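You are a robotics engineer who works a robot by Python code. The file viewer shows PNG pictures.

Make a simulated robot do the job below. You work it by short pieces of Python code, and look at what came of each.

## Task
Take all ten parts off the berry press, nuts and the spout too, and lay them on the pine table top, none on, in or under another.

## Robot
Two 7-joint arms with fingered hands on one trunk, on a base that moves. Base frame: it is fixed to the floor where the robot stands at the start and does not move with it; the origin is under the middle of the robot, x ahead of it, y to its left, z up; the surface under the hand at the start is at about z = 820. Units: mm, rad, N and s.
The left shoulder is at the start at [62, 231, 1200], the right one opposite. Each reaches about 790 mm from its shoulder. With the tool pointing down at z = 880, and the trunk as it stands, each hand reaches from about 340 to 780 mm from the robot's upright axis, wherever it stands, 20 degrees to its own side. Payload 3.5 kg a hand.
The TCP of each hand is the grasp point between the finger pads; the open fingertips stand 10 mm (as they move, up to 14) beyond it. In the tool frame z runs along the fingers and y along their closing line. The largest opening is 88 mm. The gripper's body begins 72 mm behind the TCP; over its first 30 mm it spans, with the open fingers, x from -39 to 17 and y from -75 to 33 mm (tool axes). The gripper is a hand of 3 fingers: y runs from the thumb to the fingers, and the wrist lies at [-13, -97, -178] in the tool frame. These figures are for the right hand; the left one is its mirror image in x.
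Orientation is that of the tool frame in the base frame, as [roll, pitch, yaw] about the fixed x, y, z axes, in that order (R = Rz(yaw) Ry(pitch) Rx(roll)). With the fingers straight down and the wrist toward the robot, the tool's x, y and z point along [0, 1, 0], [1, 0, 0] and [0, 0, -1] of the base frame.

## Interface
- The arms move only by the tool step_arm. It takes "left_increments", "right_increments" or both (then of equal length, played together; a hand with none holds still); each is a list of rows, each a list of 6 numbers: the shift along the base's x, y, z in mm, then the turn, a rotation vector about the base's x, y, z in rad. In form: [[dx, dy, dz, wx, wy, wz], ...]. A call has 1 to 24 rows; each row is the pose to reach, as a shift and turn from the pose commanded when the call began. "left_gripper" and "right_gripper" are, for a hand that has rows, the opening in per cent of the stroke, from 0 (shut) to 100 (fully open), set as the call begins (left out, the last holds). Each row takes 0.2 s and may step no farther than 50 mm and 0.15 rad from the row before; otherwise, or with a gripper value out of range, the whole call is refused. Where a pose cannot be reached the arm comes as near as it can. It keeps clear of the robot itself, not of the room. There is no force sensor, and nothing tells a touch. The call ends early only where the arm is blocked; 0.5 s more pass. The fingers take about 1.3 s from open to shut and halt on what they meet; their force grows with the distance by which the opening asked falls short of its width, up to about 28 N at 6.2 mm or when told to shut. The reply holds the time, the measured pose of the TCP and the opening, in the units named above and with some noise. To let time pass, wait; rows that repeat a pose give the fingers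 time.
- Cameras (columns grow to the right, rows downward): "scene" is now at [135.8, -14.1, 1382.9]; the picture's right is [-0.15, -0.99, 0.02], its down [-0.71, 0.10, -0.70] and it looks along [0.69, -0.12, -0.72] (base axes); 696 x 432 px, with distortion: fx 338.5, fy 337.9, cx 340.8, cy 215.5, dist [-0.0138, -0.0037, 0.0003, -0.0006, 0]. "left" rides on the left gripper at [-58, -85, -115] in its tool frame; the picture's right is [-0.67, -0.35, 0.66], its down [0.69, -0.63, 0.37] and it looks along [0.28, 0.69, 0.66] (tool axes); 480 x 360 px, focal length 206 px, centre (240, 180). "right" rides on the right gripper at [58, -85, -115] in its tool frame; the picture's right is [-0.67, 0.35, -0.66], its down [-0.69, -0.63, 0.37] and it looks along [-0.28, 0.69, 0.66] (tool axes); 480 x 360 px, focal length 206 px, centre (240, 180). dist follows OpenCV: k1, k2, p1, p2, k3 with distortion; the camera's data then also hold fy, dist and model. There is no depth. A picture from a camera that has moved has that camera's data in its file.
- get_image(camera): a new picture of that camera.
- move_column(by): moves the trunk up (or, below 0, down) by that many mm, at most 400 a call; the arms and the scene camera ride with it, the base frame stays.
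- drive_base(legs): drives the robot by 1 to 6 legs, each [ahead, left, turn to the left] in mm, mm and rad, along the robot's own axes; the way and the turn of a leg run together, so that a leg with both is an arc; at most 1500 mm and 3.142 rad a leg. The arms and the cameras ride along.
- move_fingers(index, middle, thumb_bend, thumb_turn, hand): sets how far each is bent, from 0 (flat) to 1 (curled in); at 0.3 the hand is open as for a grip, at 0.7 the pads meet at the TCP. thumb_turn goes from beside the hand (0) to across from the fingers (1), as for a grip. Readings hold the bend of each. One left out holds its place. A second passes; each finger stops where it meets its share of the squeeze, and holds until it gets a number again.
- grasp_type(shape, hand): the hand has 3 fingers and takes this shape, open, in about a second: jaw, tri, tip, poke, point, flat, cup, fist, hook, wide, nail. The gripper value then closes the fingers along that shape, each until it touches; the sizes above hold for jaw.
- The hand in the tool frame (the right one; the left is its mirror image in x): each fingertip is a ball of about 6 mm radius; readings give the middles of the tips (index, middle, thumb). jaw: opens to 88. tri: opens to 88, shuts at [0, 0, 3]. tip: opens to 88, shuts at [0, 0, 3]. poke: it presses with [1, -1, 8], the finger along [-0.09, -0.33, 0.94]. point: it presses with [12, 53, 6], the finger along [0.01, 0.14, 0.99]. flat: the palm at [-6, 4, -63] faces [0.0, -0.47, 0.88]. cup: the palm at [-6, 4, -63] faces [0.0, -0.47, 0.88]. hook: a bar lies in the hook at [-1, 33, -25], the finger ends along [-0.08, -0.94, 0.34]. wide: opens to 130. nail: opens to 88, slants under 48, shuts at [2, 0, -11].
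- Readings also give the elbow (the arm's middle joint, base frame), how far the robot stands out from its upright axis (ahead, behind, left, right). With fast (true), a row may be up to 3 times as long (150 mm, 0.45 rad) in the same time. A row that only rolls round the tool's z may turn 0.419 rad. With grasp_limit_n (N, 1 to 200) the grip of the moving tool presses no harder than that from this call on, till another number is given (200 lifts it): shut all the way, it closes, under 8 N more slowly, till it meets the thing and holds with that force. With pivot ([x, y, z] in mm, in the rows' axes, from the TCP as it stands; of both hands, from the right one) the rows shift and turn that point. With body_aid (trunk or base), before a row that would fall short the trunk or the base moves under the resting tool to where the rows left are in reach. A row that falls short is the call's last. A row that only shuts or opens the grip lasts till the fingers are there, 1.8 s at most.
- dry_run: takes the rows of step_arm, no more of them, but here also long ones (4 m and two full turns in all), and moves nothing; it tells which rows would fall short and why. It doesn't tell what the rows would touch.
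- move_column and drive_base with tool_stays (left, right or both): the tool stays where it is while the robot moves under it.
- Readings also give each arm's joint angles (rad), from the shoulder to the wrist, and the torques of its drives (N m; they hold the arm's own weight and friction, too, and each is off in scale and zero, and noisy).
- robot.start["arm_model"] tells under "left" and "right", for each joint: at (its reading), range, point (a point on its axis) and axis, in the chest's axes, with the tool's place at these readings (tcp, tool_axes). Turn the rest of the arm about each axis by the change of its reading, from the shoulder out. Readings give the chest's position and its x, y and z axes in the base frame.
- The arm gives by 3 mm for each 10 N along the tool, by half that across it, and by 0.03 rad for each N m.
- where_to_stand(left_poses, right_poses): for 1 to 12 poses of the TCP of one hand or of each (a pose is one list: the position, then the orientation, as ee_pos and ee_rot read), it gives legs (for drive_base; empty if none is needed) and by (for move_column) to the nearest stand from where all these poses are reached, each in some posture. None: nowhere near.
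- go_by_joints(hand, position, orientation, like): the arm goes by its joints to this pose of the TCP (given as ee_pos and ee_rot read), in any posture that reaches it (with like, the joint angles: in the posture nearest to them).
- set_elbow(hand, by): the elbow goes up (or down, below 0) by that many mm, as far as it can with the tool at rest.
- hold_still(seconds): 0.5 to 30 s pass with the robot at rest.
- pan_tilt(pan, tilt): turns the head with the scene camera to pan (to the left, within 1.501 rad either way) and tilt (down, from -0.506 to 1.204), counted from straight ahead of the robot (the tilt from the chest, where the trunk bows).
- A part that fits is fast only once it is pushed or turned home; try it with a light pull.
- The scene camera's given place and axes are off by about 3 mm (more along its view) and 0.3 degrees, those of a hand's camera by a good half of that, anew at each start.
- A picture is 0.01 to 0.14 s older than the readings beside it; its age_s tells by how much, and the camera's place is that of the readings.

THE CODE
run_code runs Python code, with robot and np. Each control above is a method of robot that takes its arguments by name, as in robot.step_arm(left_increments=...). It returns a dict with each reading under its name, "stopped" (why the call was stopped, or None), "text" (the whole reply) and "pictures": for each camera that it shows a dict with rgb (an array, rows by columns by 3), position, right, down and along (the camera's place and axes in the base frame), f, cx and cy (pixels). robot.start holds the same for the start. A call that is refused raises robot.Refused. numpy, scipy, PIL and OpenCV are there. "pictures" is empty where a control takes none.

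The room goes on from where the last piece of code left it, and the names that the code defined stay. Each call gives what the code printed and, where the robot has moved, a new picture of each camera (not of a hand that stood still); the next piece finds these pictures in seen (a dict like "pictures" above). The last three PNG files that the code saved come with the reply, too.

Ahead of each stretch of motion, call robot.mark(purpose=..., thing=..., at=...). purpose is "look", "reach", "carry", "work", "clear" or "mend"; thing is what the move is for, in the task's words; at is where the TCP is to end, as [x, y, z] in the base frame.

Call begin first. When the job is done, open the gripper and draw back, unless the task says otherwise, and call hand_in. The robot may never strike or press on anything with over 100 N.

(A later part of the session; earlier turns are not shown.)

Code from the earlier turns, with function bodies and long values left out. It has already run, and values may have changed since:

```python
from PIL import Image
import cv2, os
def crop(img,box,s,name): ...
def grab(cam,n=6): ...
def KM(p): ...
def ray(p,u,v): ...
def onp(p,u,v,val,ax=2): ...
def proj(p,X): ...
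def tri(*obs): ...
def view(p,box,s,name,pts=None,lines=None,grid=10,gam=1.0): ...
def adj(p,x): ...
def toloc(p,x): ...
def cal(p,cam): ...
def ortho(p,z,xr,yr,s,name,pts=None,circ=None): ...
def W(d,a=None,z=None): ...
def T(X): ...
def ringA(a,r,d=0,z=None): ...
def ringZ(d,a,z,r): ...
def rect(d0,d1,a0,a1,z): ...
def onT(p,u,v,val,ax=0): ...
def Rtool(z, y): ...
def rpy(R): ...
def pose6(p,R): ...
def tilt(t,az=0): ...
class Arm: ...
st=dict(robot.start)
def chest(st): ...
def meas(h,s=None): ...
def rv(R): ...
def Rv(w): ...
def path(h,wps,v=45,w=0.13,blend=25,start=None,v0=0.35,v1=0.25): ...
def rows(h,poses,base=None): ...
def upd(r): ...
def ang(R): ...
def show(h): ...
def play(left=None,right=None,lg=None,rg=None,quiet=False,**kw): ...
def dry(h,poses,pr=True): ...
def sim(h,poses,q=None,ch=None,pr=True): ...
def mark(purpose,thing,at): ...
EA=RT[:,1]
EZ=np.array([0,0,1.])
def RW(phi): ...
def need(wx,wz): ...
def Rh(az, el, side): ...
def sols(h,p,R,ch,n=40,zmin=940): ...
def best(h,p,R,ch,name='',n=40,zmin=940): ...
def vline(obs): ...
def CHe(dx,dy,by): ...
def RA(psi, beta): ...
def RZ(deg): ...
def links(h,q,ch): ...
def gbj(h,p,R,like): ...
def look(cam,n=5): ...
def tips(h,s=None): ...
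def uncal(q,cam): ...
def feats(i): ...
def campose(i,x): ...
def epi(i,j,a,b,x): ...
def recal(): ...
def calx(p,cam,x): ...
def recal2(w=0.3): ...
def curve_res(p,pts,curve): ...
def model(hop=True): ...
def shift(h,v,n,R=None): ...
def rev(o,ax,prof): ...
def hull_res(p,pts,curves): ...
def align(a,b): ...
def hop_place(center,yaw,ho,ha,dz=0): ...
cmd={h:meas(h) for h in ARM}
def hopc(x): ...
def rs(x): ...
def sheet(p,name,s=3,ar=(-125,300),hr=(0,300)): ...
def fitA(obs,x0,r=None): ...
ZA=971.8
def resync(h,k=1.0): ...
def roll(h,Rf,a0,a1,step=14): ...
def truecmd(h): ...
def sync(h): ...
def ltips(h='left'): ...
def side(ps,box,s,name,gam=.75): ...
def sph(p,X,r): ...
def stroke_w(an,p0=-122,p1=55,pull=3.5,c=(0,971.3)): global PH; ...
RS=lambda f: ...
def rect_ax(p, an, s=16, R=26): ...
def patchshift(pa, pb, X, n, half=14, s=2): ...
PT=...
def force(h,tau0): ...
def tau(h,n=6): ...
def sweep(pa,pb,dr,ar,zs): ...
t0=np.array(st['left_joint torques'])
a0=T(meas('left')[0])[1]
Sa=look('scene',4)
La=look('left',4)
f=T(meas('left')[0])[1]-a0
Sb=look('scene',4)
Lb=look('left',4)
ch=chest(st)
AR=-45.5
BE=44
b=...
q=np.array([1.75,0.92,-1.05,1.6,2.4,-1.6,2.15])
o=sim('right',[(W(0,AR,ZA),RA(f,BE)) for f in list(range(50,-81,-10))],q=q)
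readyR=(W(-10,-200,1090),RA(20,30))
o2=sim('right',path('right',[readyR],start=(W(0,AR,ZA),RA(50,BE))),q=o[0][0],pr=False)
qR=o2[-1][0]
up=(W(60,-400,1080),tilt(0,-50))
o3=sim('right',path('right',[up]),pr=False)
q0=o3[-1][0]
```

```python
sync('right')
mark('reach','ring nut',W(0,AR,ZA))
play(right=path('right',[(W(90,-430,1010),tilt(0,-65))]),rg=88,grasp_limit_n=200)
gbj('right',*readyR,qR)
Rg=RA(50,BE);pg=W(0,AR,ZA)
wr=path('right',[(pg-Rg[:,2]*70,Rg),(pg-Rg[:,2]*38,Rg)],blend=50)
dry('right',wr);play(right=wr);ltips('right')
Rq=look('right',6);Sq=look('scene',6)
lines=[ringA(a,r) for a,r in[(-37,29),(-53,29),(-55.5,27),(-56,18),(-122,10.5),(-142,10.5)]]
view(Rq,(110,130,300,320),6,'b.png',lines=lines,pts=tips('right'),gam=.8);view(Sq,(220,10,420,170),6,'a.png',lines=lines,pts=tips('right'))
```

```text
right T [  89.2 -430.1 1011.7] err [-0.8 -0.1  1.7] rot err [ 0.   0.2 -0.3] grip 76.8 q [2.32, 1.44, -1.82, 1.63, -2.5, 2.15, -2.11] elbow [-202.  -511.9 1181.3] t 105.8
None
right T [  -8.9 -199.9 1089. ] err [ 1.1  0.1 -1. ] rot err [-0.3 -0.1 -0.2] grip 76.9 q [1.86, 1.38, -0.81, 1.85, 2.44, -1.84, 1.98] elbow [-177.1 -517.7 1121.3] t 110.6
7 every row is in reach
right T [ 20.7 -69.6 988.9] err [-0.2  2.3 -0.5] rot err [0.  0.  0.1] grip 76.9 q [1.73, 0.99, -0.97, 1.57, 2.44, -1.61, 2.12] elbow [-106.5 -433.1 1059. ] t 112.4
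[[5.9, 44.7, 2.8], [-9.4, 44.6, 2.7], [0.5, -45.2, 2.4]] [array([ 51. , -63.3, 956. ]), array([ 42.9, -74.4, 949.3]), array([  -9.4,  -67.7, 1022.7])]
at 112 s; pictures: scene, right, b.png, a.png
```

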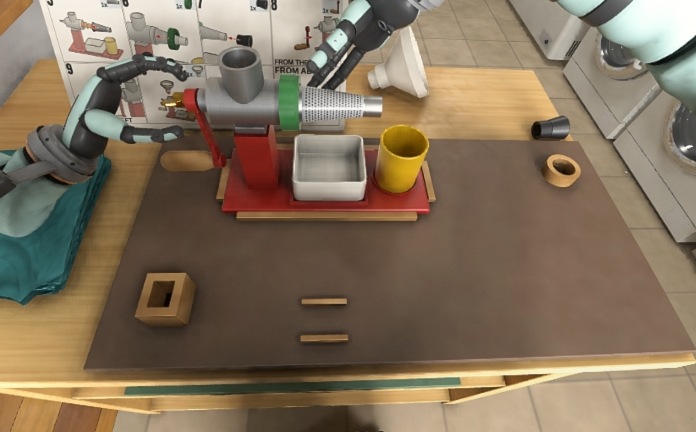

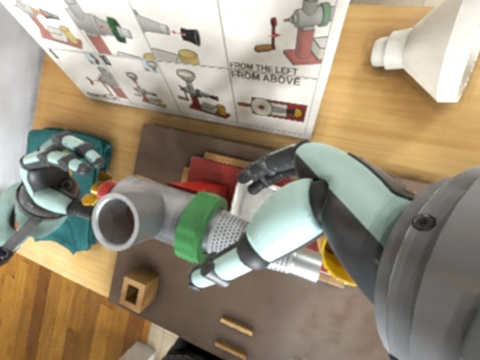

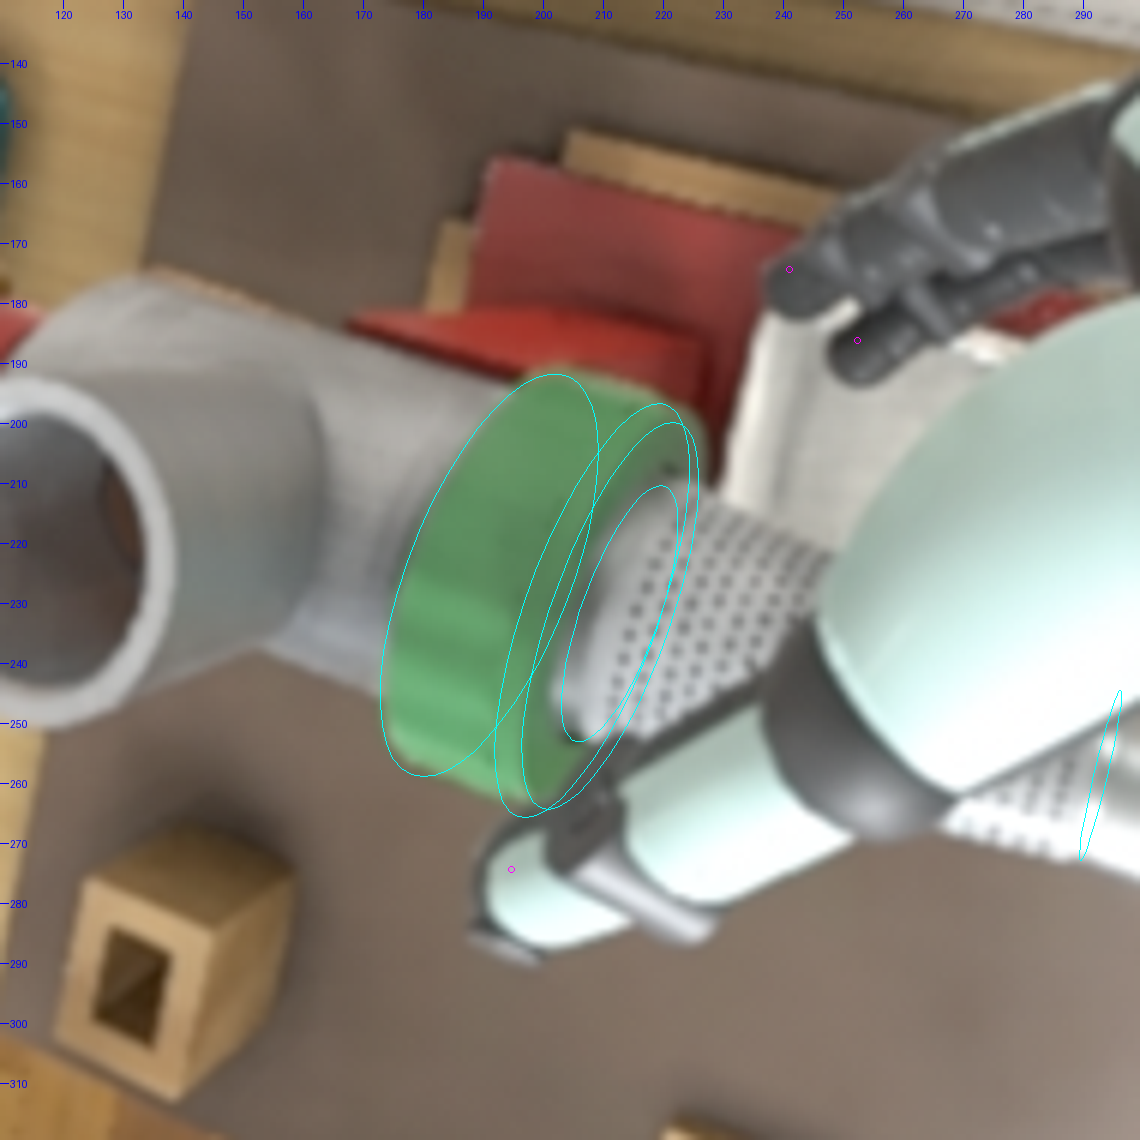

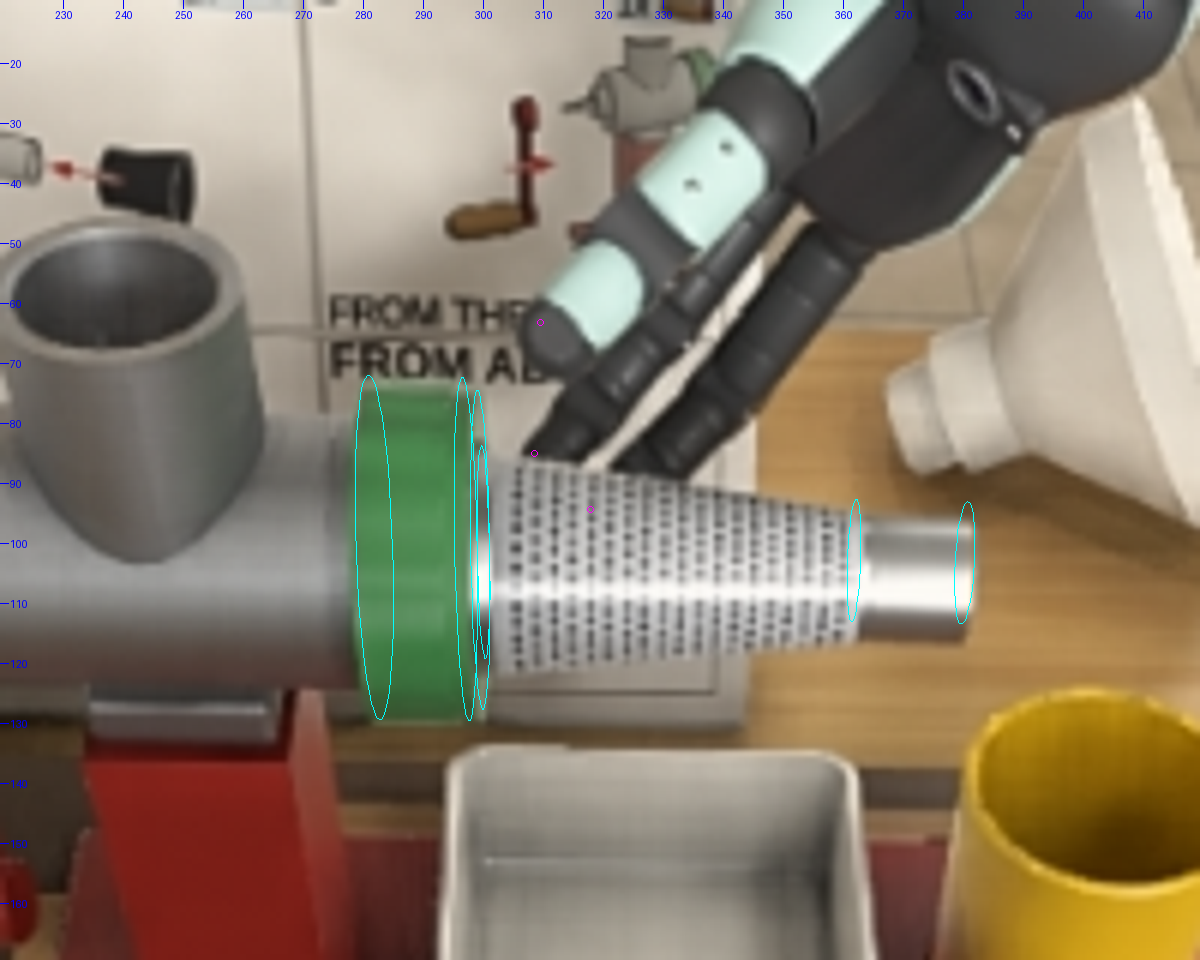

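```python
sync('right')
C=W(1,-47.3,971)
def RP(psi,da=0):
    R=RA(psi,BE);rad=Rv(EA*np.radians(psi))@EZ;return (C+da*EA-1.5*rad,R)
def arc(p0,p1,step=8,da=(0,0)):
    n=int(np.ceil(abs(p1-p0)/step));wts=np.ones(n+1);wts[0]=wts[-1]=.5;u=np.cumsum(wts)/wts.sum()
    return [RP(p0+(p1-p0)*x,da[0]+(da[1]-da[0])*x) for x in u]
play(right=path('right',[RP(50)],v=16),rg=85)
play(right=[cmd['right']],rg=0);ltips('right');t0=np.array(st['right_joint torques'])
Ra=look('right',4);Sa=look('scene',6)
mark('work','ring nut',C)
play(right=arc(50,0));ltips('right');print(st['right_joint torques'])
Rb=look('right',4);Sb=look('scene',6)
side([Ra,Rb],(130,140,310,300),4,'b.png');side([Sa,Sb],(255,50,395,160),5.2,'c.png')
```

```text
right T [  0.4 -47.1 970.5] err [0.5 0.2 0.5] rot err [0.  0.  0.1] grip 74.8 q [1.71, 0.96, -0.99, 1.66, 2.35, -1.53, 2.18] elbow [-104.1 -430.2 1053.7] t 113.6
right T [  0.4 -47.3 970.3] err [ 0.5 -0.   0.3] rot err [0.  0.  0.1] grip 51.5 q [1.71, 0.96, -0.99, 1.67, 2.35, -1.53, 2.18] elbow [-104.1 -430.2 1053.7] t 114.9
[[4.4, 32.5, 3.3], [-10.7, 30.7, 4.3], [0.0, -32.8, 1.8]] [array([ 21.8, -41.8, 945.8]), array([ 12.1, -52. , 940. ]), array([-21.7, -46.2, 994.6])]
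right T [  1.1 -47.3 968.7] err [ 0.1  0.  -0.8] rot err [ 0.1  0.1 -0.5] grip 37.6 q [1.57, 1.05, -0.93, 2.2, 1.31, -1.36, 2.36] elbow [-118.2 -457.7 1031.4] t 117.0
[[5.2, 29.0, 2.9], [-9.9, 26.1, 3.6], [0.2, -27.8, 2.0]] [array([ 30.1, -41.7, 970.2]), array([ 27.1, -52.1, 959.2]), array([-26.7, -45.5, 967.5])]
[12.95, 5.92, 6.56, -1.45, -1.78, 0.57, -0.07]
at 117 s; pictures: scene, right, b.png, c.png
```

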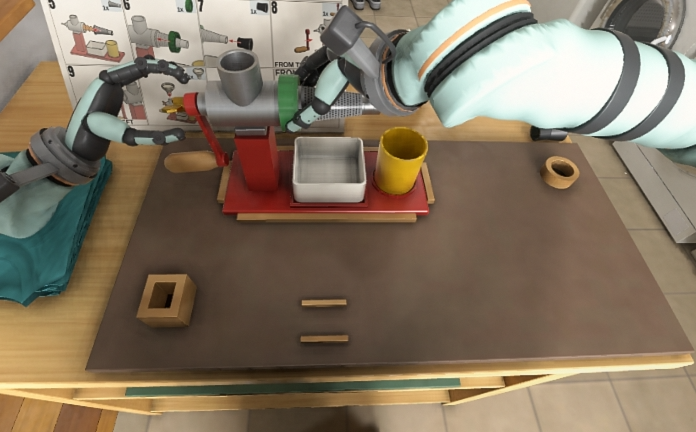

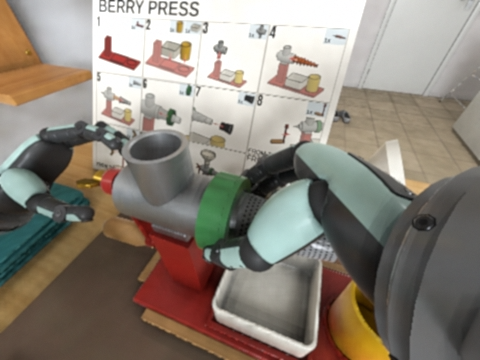

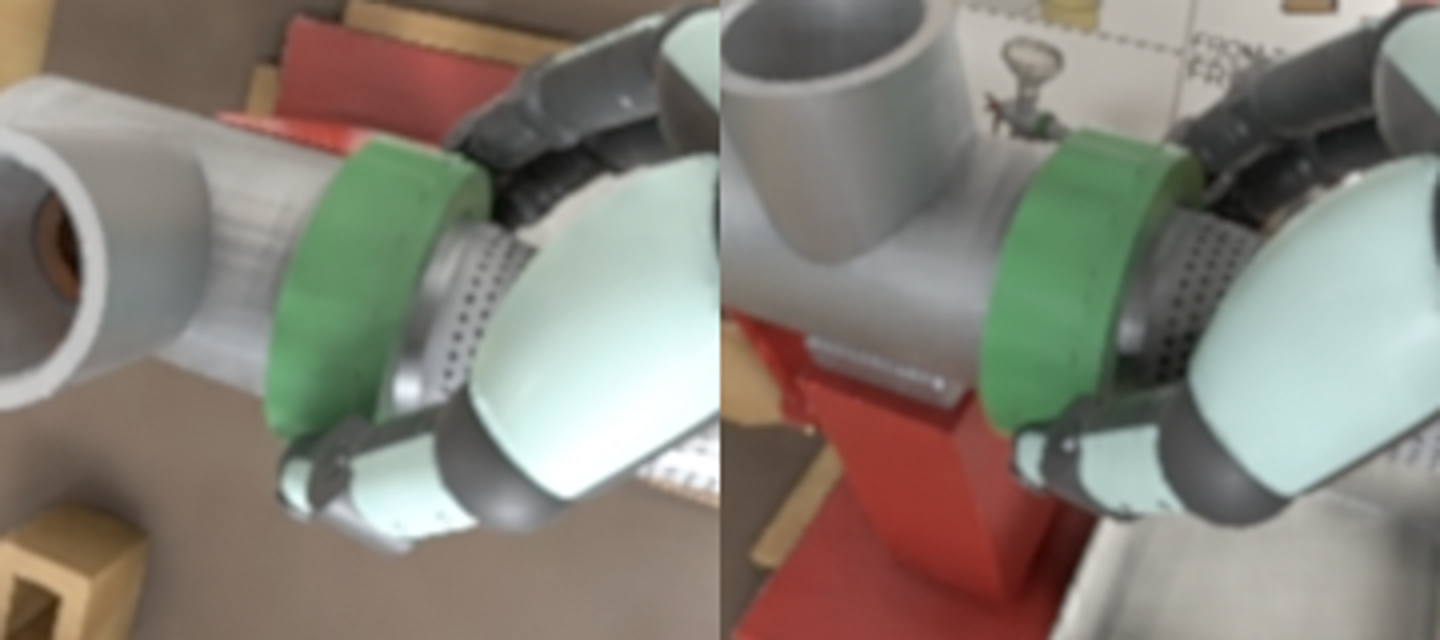

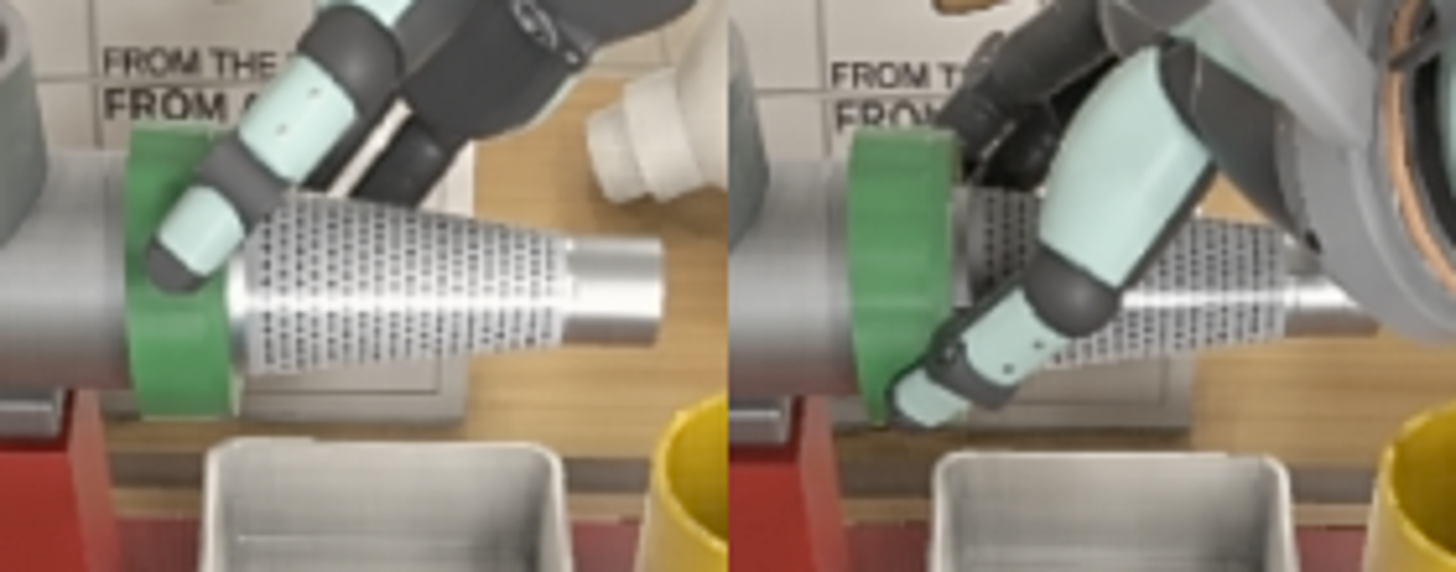

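```python
t0=np.array(st['right_joint torques']);a0=T(meas('right')[0])[1]
play(right=shift('right',[0,-5,0],3));ltips('right');f=a0-T(meas('right')[0])[1];print('followed',f,'F',force('right',t0))
Rc2=look('right',6);Sc2=look('scene',6)
side([Ra,Rb,Rc2],(185,160,265,270),6,'b.png',gam=1);side([Sb,Sc2],(255,50,395,160),5.2,'c.png')
print([patchshift(Sb,Sc2,X,k)[:2] for k,X in PT.items()])
```

```text
right T [  0.6 -48.3 968.2] err [-0.4  4.  -1.3] rot err [ 0.2  0.2 -0. ] grip 37.2 q [1.56, 1.06, -0.92, 2.2, 1.32, -1.35, 2.35] elbow [-120.  -462.2 1031.2] t 118.0
[[5.9, 29.1, 2.9], [-9.1, 25.9, 3.1], [0.2, -27.8, 2.0]] [array([ 29.7, -42.1, 970.1]), array([ 26.5, -52.7, 959.5]), array([-27.2, -46.8, 967. ])]
followed 1.060649278484398 F [ -3.2 -15.5   2.8]
[('sock', [0.10999999940395355, -0.11999999731779099]), ('bar', [0.3199999928474426, -0.029999999329447746]), ('baseL', [0.30000001192092896, -0.05000000074505806]), ('baseR', [0.11999999731779099, -0.12999999523162842]), ('post', [0.3400000035762787, -0.4699999988079071]), ('neck', [0.9700000286102295, -0.41999998688697815]), ('ring', [-0.3799999952316284, -0.029999999329447746]), ('hub', [0.3499999940395355, -0.5])]
at 118 s; pictures: scene, b.png, c.png
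```

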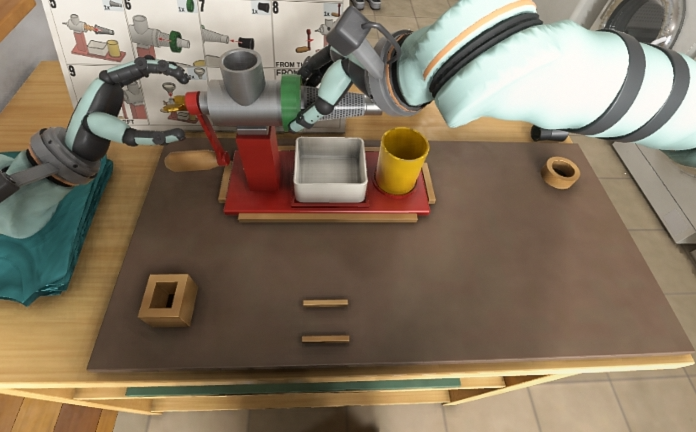

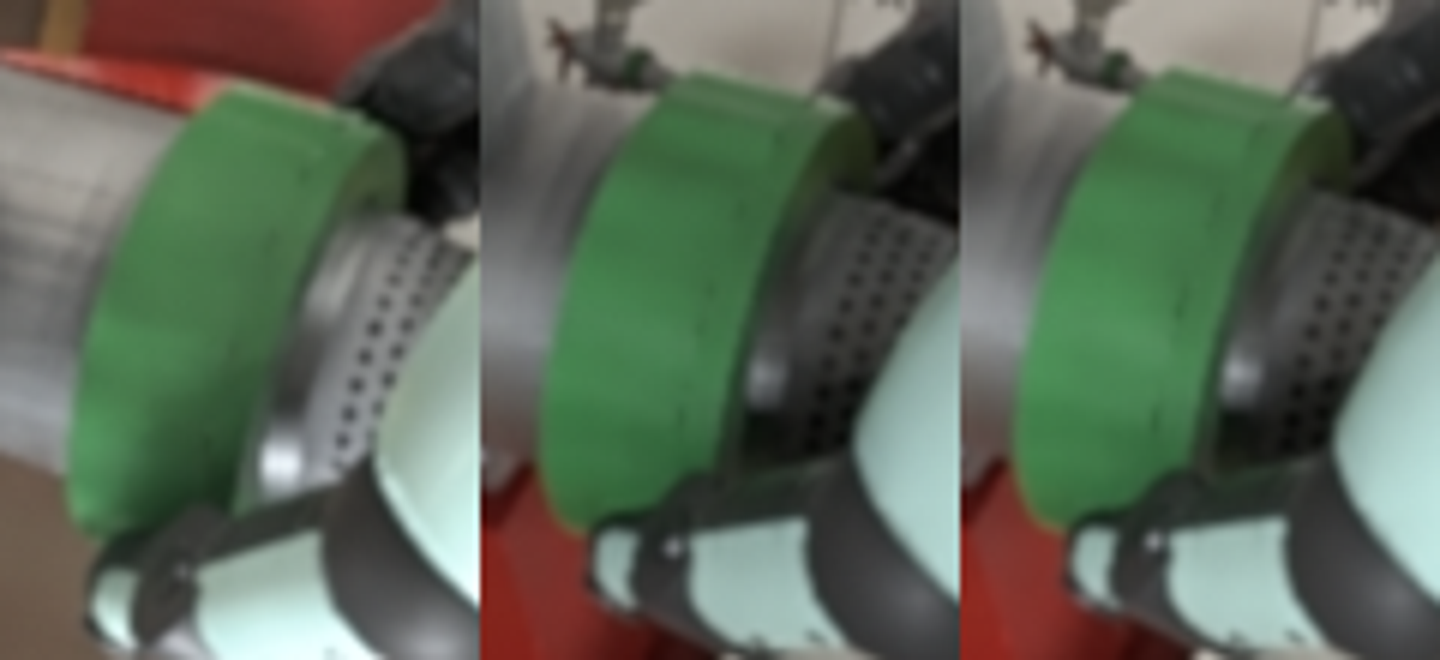

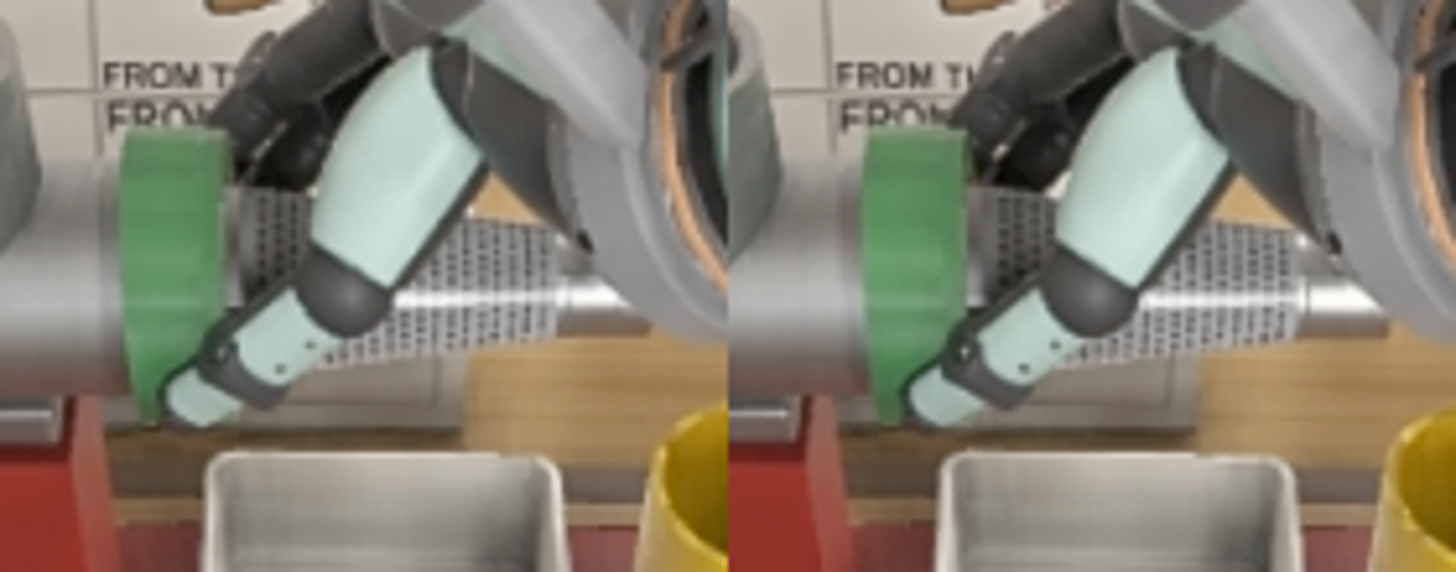

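```python
play(right=arc(0,-10,6,da=(-3,-3)));ltips('right');print('F',force('right',t0))
Rd=look('right',6);Sd=look('scene',6)
def unroll(p,a0,a1,r,ph=(-130,70),s=6,c=(1,971)):
    A,P_=np.meshgrid(np.arange(a0,a1,-1/s),np.radians(np.arange(ph[1],ph[0],-.25)))
    uv=proj(p,W(np.c_[c[0]+r*np.sin(P_.ravel()),A.ravel(),c[1]+r*np.cos(P_.ravel())])).astype(np.float32).reshape(*A.shape,2)
    return cv2.remap(p['rgb'],uv[...,0],uv[...,1],cv2.INTER_CUBIC)
def enh(im):
    g=im.astype(np.float32)[...,1];g=(g-cv2.GaussianBlur(g,(0,0),25))*6+128;return np.dstack([np.clip(g,0,255).astype(np.uint8)]*3)
Image.fromarray(np.hstack([enh(unroll(p,-33,-58,28.5)) for p in(Sq,Sa,Sb,Sd,Rq,Ra,Rb,Rc2,Rd)])).save('a.png')
side([Rc2,Rd],(185,160,265,270),8,'b.png',gam=1)
```

```text
right T [  1.5 -48.  969.1] err [ 0.2  2.3 -0.4] rot err [-0.3  0.5 -0.2] grip 37.2 q [1.52, 1.04, -0.93, 2.27, 1.11, -1.39, 2.38] elbow [-121.1 -467.6 1022.2] t 118.9
[[5.9, 29.1, 2.9], [-9.1, 25.9, 3.1], [0.2, -27.8, 2.0]] [array([ 29.9, -41.8, 975.9]), array([ 28.4, -52.5, 965. ]), array([-25.7, -46.4, 963.2])]
F [-2.9 -9.   1.6]
at 119 s; pictures: scene, right, a.png, b.png
```

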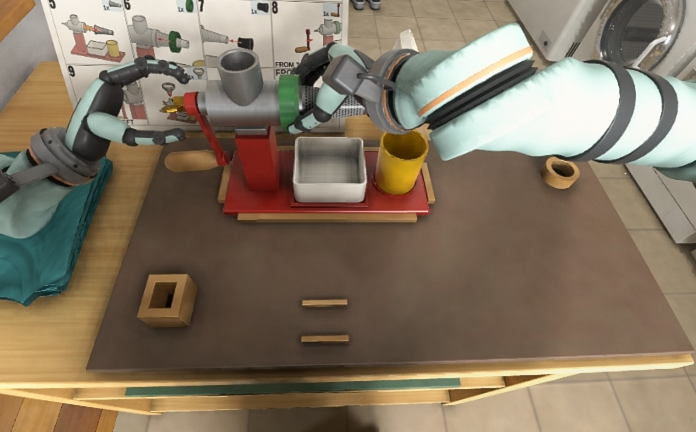

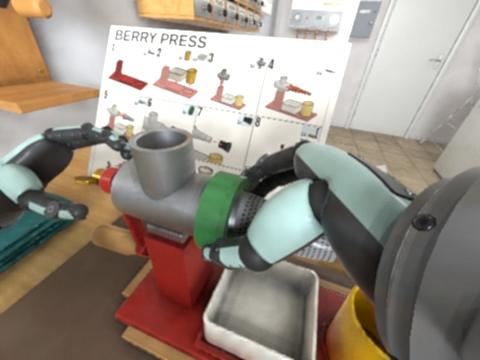

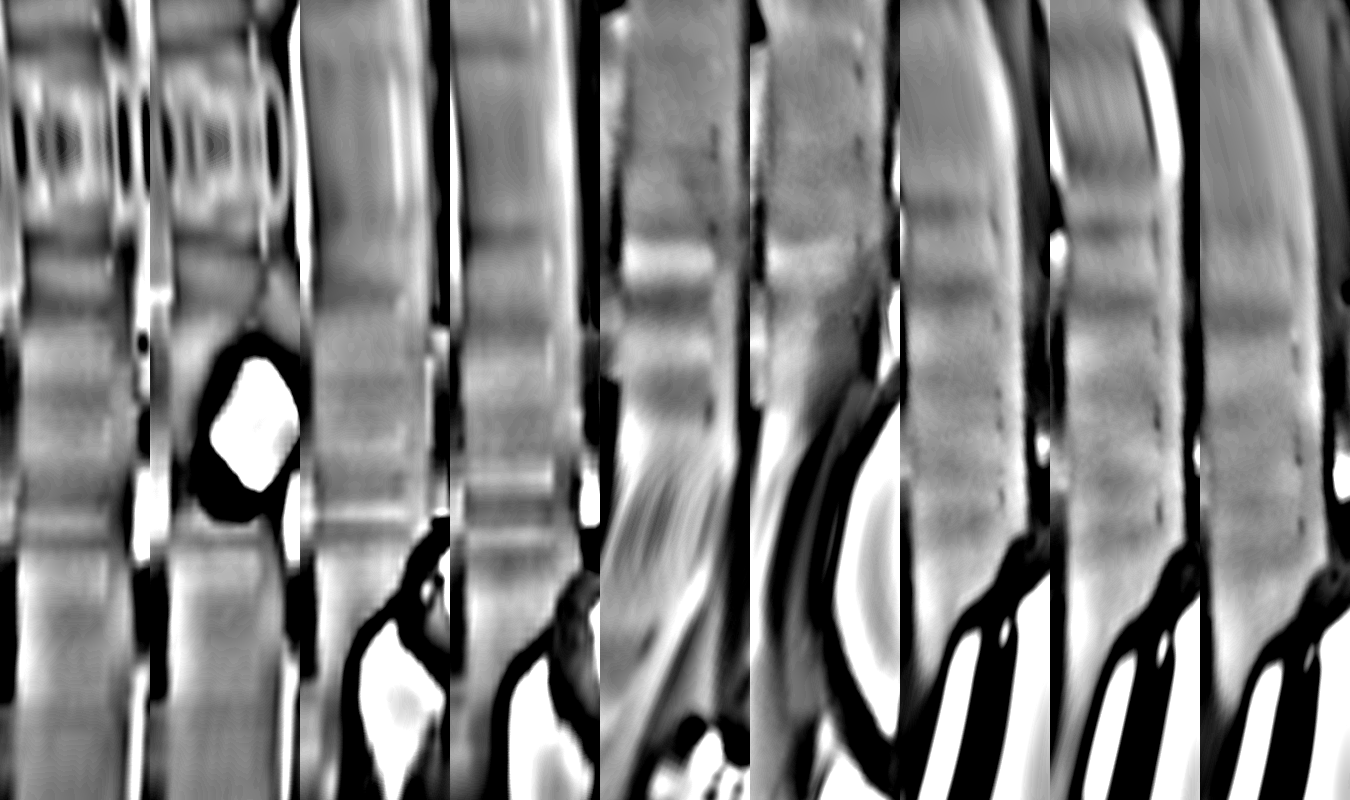

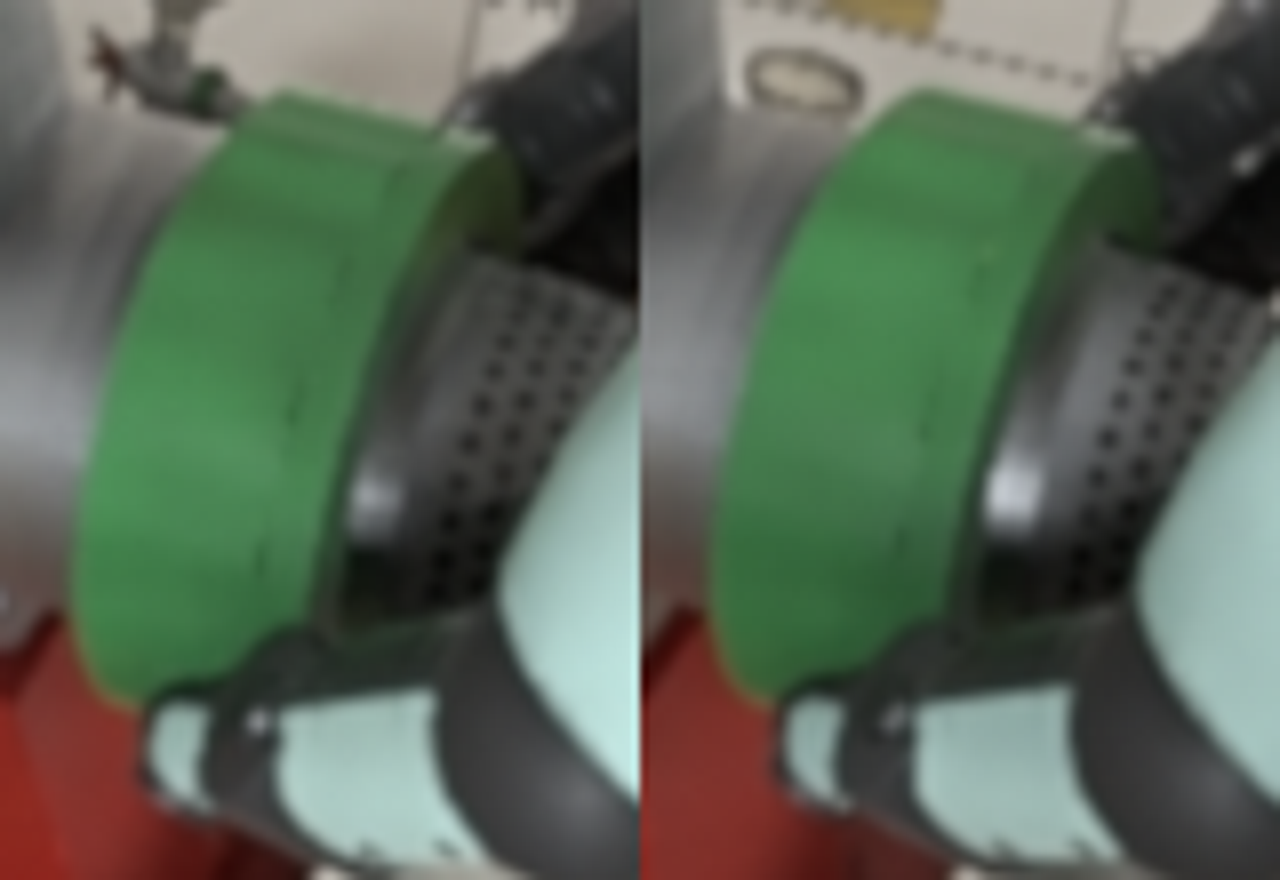

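```python
play(right=arc(-10,-35,7,da=(-3,-3)));ltips('right');print('F',force('right',t0))
Re=look('right',6);Se=look('scene',6);Le=look('left',6)
def plane(p,s=10,ar=(45,-150),zr=(40,-40),gam=.8):
    # picture redrawn on the plane through the axis that faces the camera
    v=T(p['position'])-[0,0,ZA];u=np.array([-v[2],0,v[0]]);u/=np.linalg.norm(u);u*=np.sign(u[2] if abs(u[2])>.3 else u[0])
    A,H=np.meshgrid(np.arange(ar[0],ar[1],-1/s),np.arange(zr[0],zr[1],-1/s))
    X=W(np.c_[H.ravel()*u[0],A.ravel(),ZA+H.ravel()*u[2]]);uv=proj(p,X).astype(np.float32).reshape(*A.shape,2)
    return cv2.remap((255*(p['rgb']/255.)**gam).astype(np.uint8),uv[...,0],uv[...,1],cv2.INTER_CUBIC)
Image.fromarray(np.vstack([plane(p,8,(0,-150),(35,-10)) for p in(Sq,Sd,Se)])).save('a.png')
side([Rd,Re],(165,160,265,270),7,'b.png',gam=1)
```

```text
right T [  2.8 -48.  969.7] err [ 0.9  2.3 -0.1] rot err [ 0.1  0.2 -0.1] grip 37.0 q [1.34, 0.98, -0.96, 2.38, 0.49, -1.4, 2.34] elbow [-128.  -465.6  969.2] t 120.2
[[5.9, 29.1, 2.9], [-9.1, 25.9, 3.1], [1.4, -28.2, 1.9]] [array([ 25.5, -41.8, 988. ]), array([ 28.9, -52.4, 977.4]), array([-20.1, -45.6, 953.3])]
F [-11.3  -9.3  -0.9]
at 120 s; pictures: scene, right, a.png, b.png
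```

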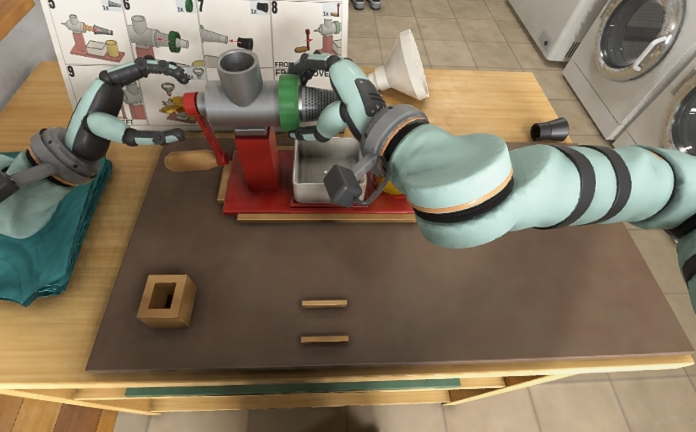

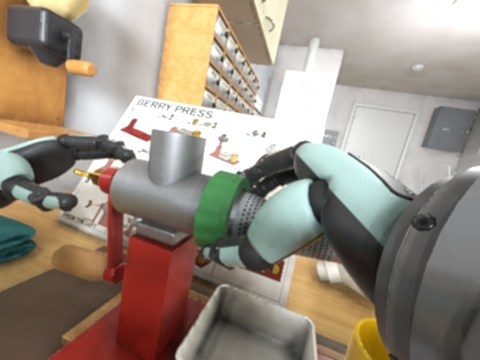

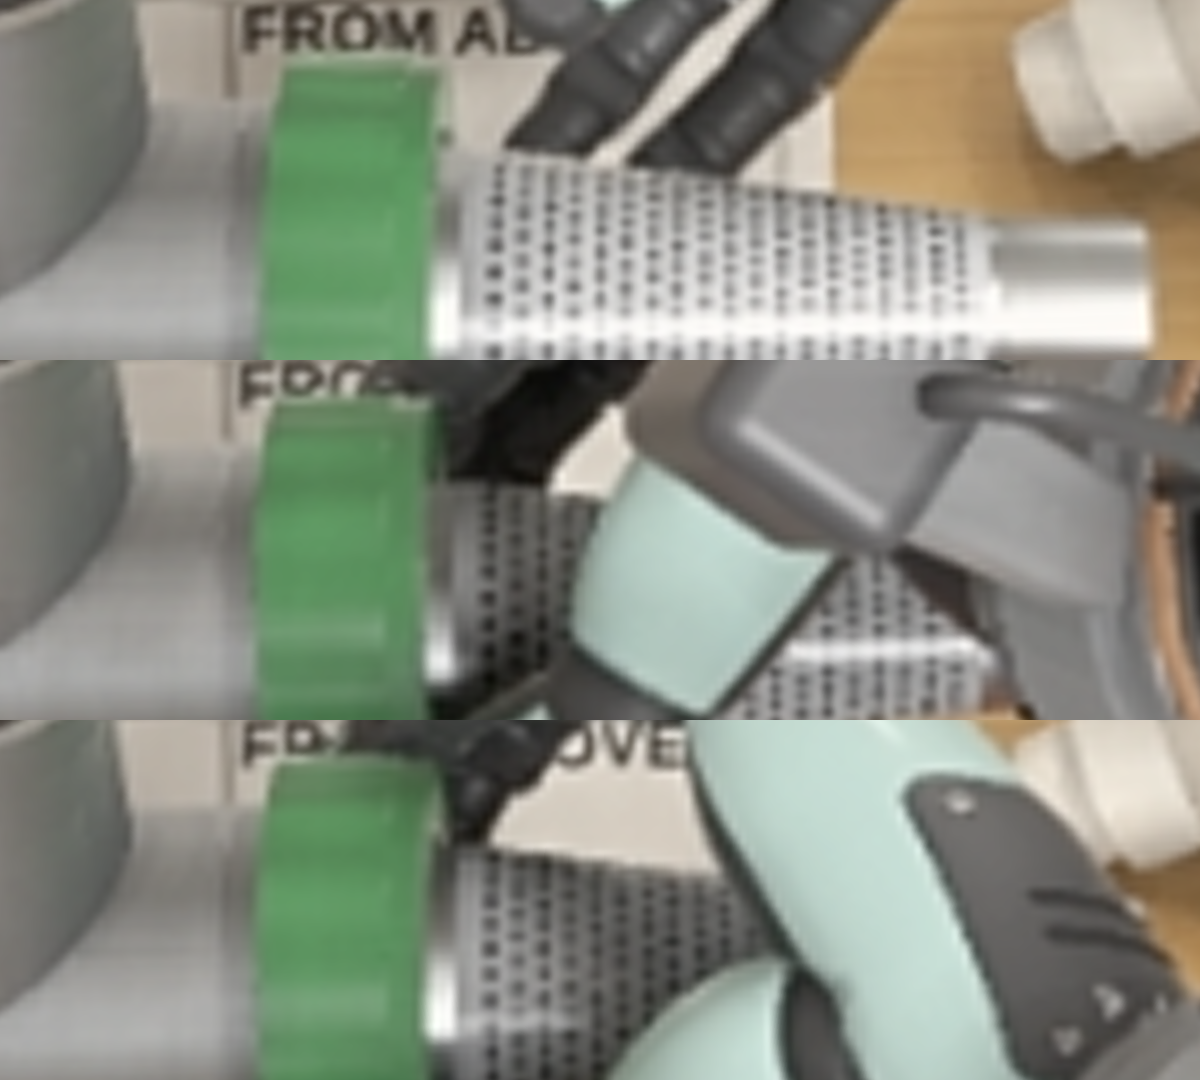

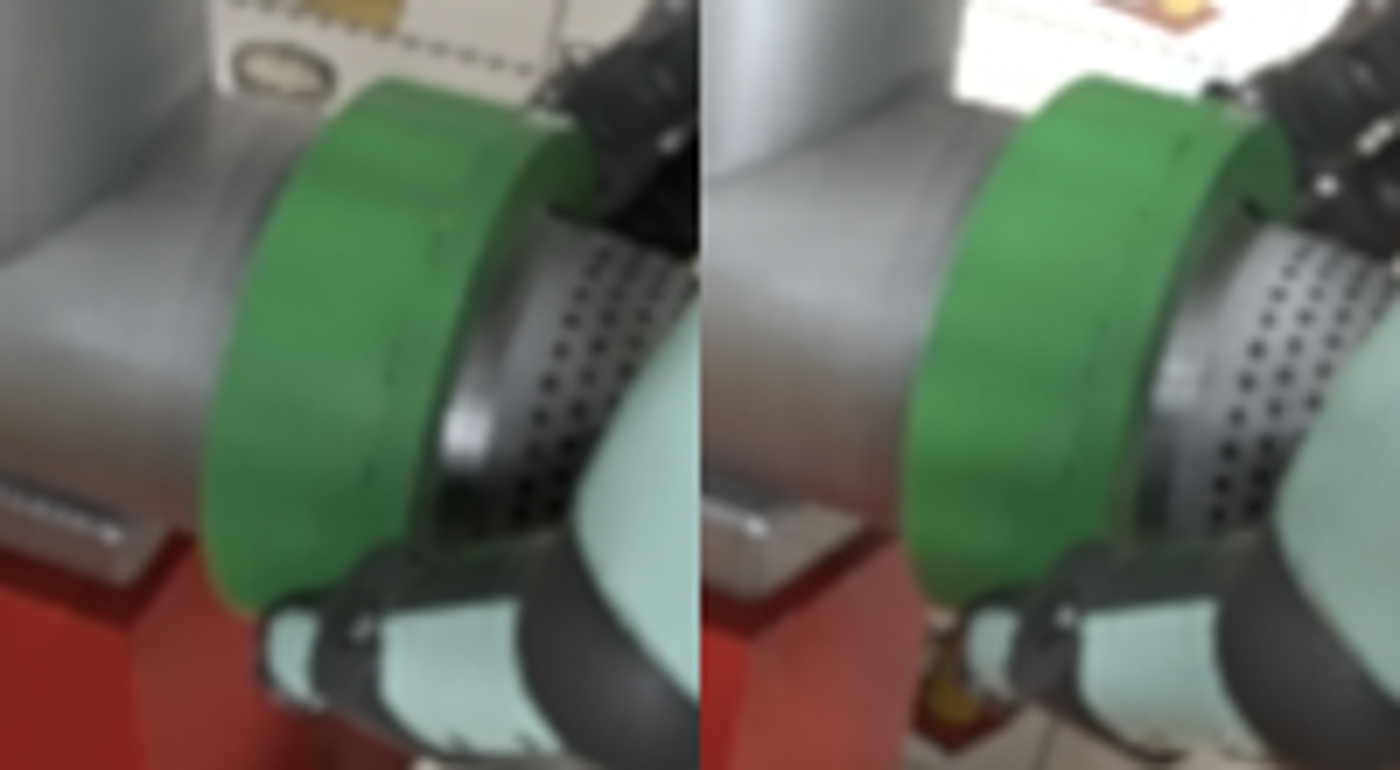

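```python
PS=-35
def stroke_r(da=0,p0=68,p1=-35,pull=2.5):
    global PS
    mark('work','ring nut',C+da*EA)
    play(right=[RP(PS,da)]*2+arc(PS,p0,8.2,(da,da)),rg=88,quiet=True);show('right')
    Ro=look('right',4);So=look('scene',6)
    play(right=[cmd['right']]*2,rg=0,quiet=True);ltips('right')
    w=arc(p0,p1,8,(da,da-pull));w=[(p+EA*((da-pull*min(1,(i+1)/4))-(da-pull*(i+1)/len(w))),R) for i,(p,R) in enumerate(w)]
    play(right=w,quiet=True);show('right');ltips('right');PS=p1
    return Ro,So,look('right',6),look('scene',6)
Ro2,So2,Re2,Se2=stroke_r()
Image.fromarray(np.vstack([plane(p,8,(0,-150),(35,-5)) for p in(Sq,So2,Se,Se2)])).save('a.png')
side([Re,Re2],(165,160,265,270),7,'b.png',gam=1)
```

```text
right T [  0.3 -47.1 971.3] err [0.7 0.2 0.9] rot err [ 0.2  0.1 -0.2] grip 77.6 q [1.71, 0.89, -1.02, 1.44, 2.67, -1.7, 2.22] elbow [ -98.2 -406.6 1048.4] t 123.7
[[5.1, 32.5, 2.5], [-8.9, 30.9, 3.6], [0.5, -30.5, 3.4]] [array([ 13.4, -40.7, 942.8]), array([  3. , -50. , 940.3]), array([-13.6, -43.6, 999.8])]
right T [  2.1 -49.9 969.4] err [ 0.2 -0.1 -0.4] rot err [-0.  -0.1 -0.2] grip 38.2 q [1.35, 0.99, -0.98, 2.38, 0.48, -1.41, 2.36] elbow [-130.9 -466.5  973.2] t 129.3
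[[6.7, 30.3, 3.3], [-9.5, 27.6, 3.3], [0.5, -29.3, 3.9]] [array([ 25.6, -42.8, 988.7]), array([ 29.8, -54.5, 977.9]), array([-20.5, -46.7, 950.5])]
at 129 s; pictures: scene, a.png, b.png
```

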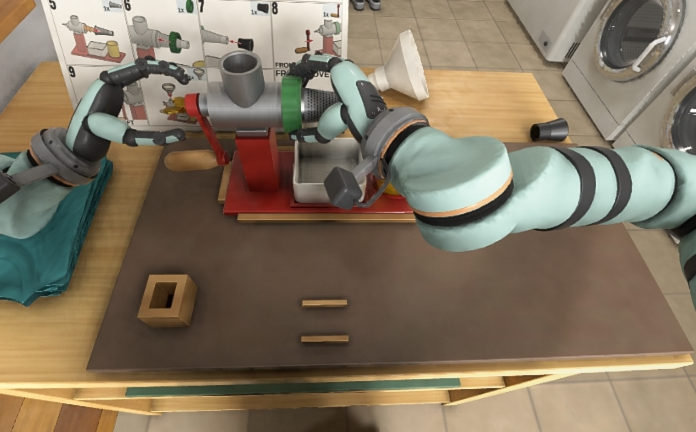

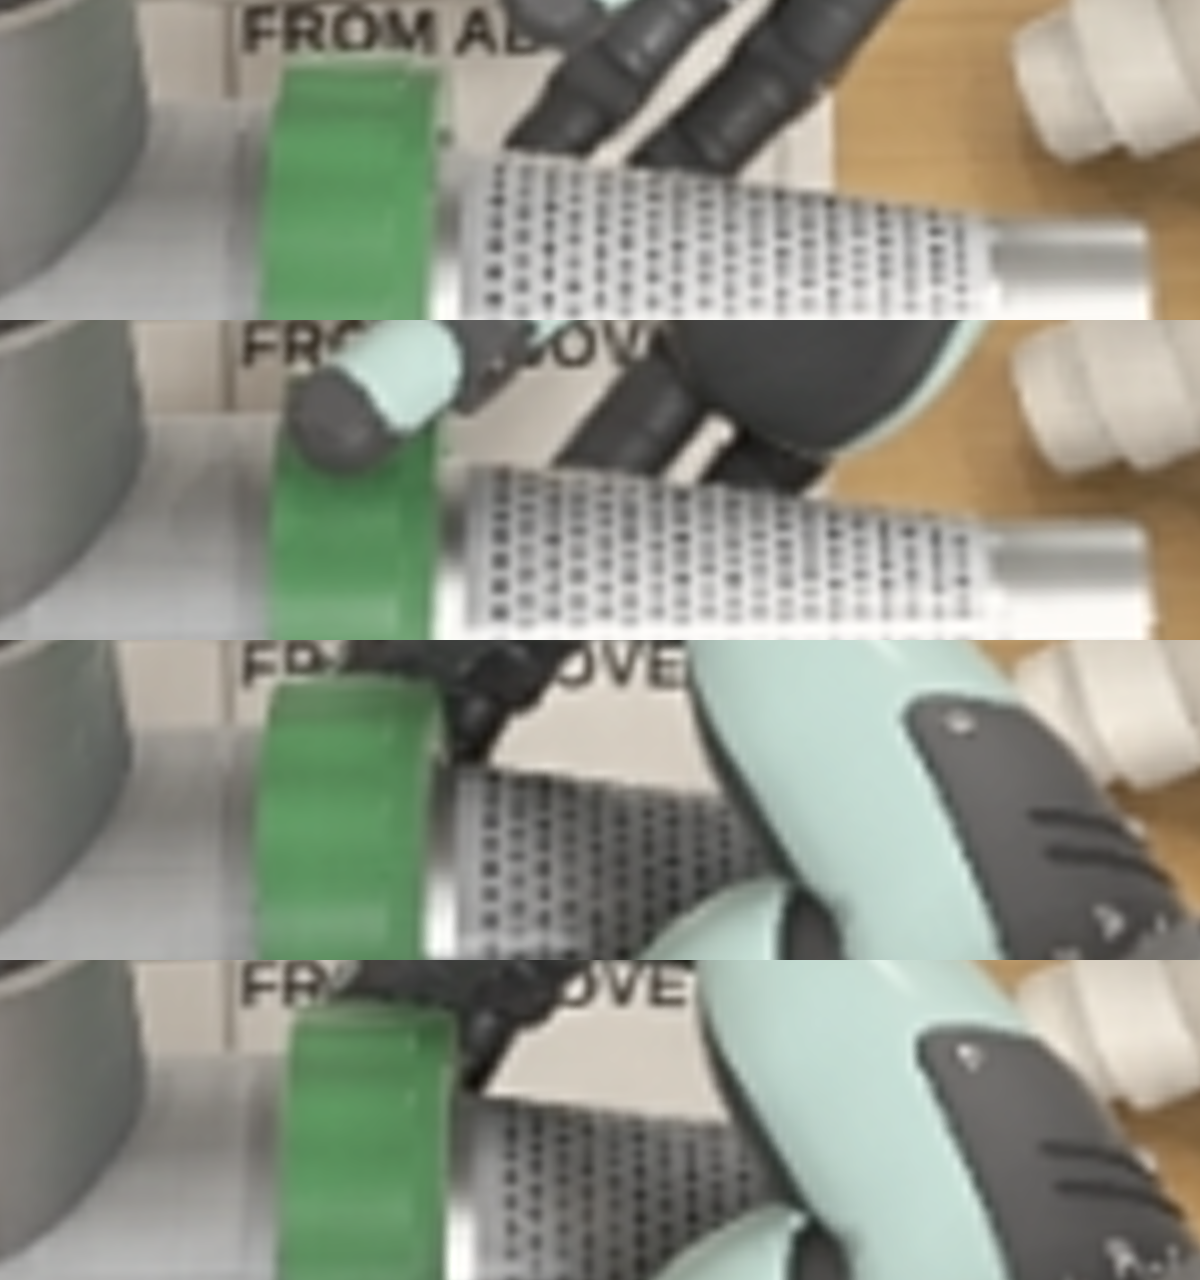

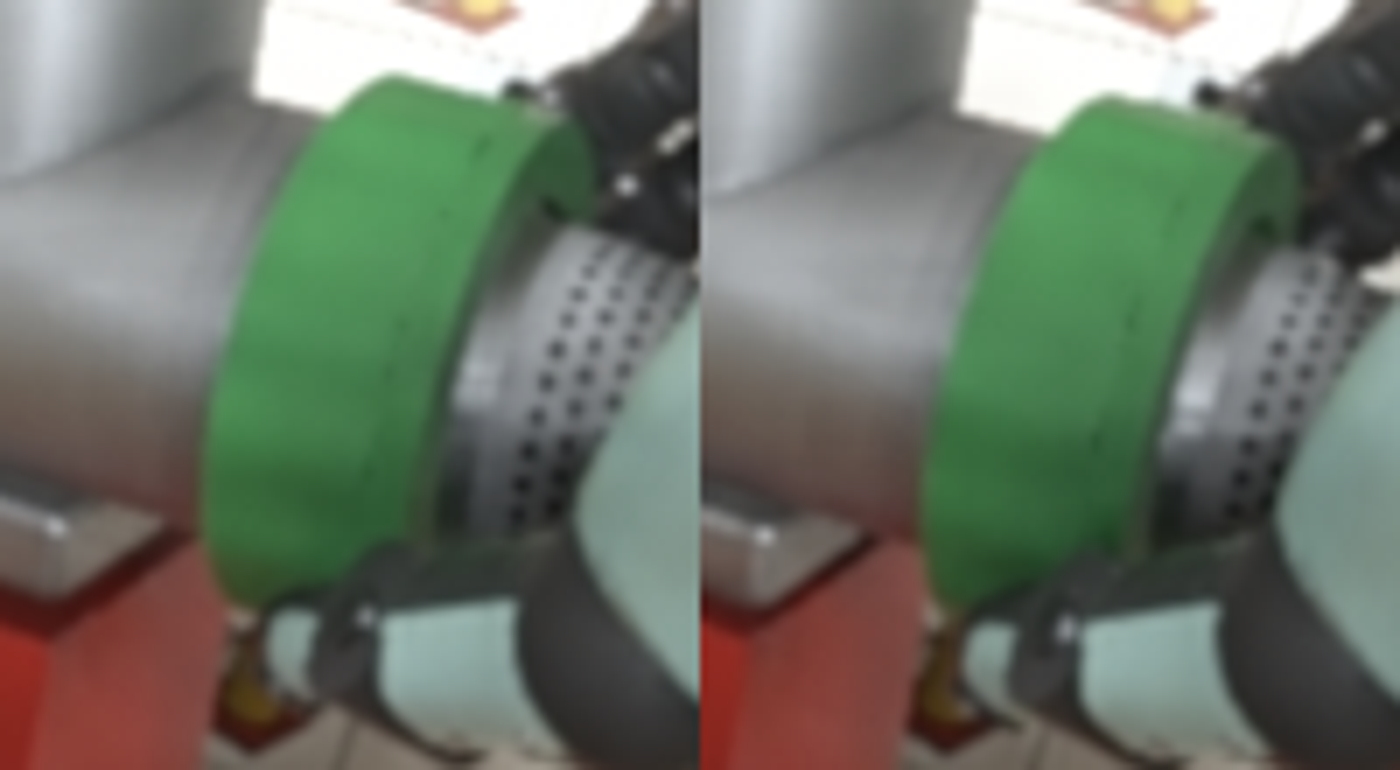

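```python
def pulltest(h,sg,mm=3):
    t0=np.array(st[h+'_joint torques']);a0=T(meas(h)[0])[1]
    play(**{h:shift(h,[0,sg*mm,0],1)},quiet=True);f=sg*(T(meas(h)[0])[1]-a0);print('followed',round(f,1),'of',mm,'F',force(h,t0));return f
f=pulltest('right',-1,3.5)
Sp=look('scene',6)
if f<2.2:
    Ro3,So3,Re3,Se3=stroke_r(-2,pull=3.5)
    Image.fromarray(np.vstack([plane(p,8,(0,-150),(35,-5)) for p in(Se2,Sp,So3,Se3)])).save('a.png')
    side([Re2,Re3],(165,160,265,270),7,'b.png',gam=1)
else: Image.fromarray(np.vstack([plane(p,8,(0,-150),(35,-5)) for p in(Se2,Sp)])).save('a.png')
```

```text
followed -0.4 of 3.5 F [-3.1 -7.4 -0.7]
right T [ -0.7 -47.7 970.8] err [-0.3  1.6  0.4] rot err [0.3 0.3 0. ] grip 76.1 q [1.72, 0.9, -1.05, 1.45, 2.67, -1.68, 2.2] elbow [ -98.4 -410.7 1049.6] t 133.6
[[5.0, 33.4, 3.1], [-8.3, 30.9, 2.6], [-0.2, -29.9, 2.5]] [array([ 11.8, -41.8, 941. ]), array([  2.6, -51.7, 940. ]), array([-14.9, -46.2, 998.5])]
right T [  3.  -51.8 966.6] err [ 1.1  1.  -3.2] rot err [-0.3  0.1 -0.3] grip 35.8 q [1.36, 1.01, -1.0, 2.38, 0.48, -1.39, 2.37] elbow [-130.2 -466.1  978.5] t 138.3
[[4.1, 28.4, 3.2], [-10.0, 25.0, 3.1], [0.0, -27.7, 3.3]] [array([ 26. , -46.6, 983.3]), array([ 28.7, -56.9, 973.4]), array([-18.4, -49.5, 948.8])]
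at 138 s; pictures: scene, a.png, b.png
```

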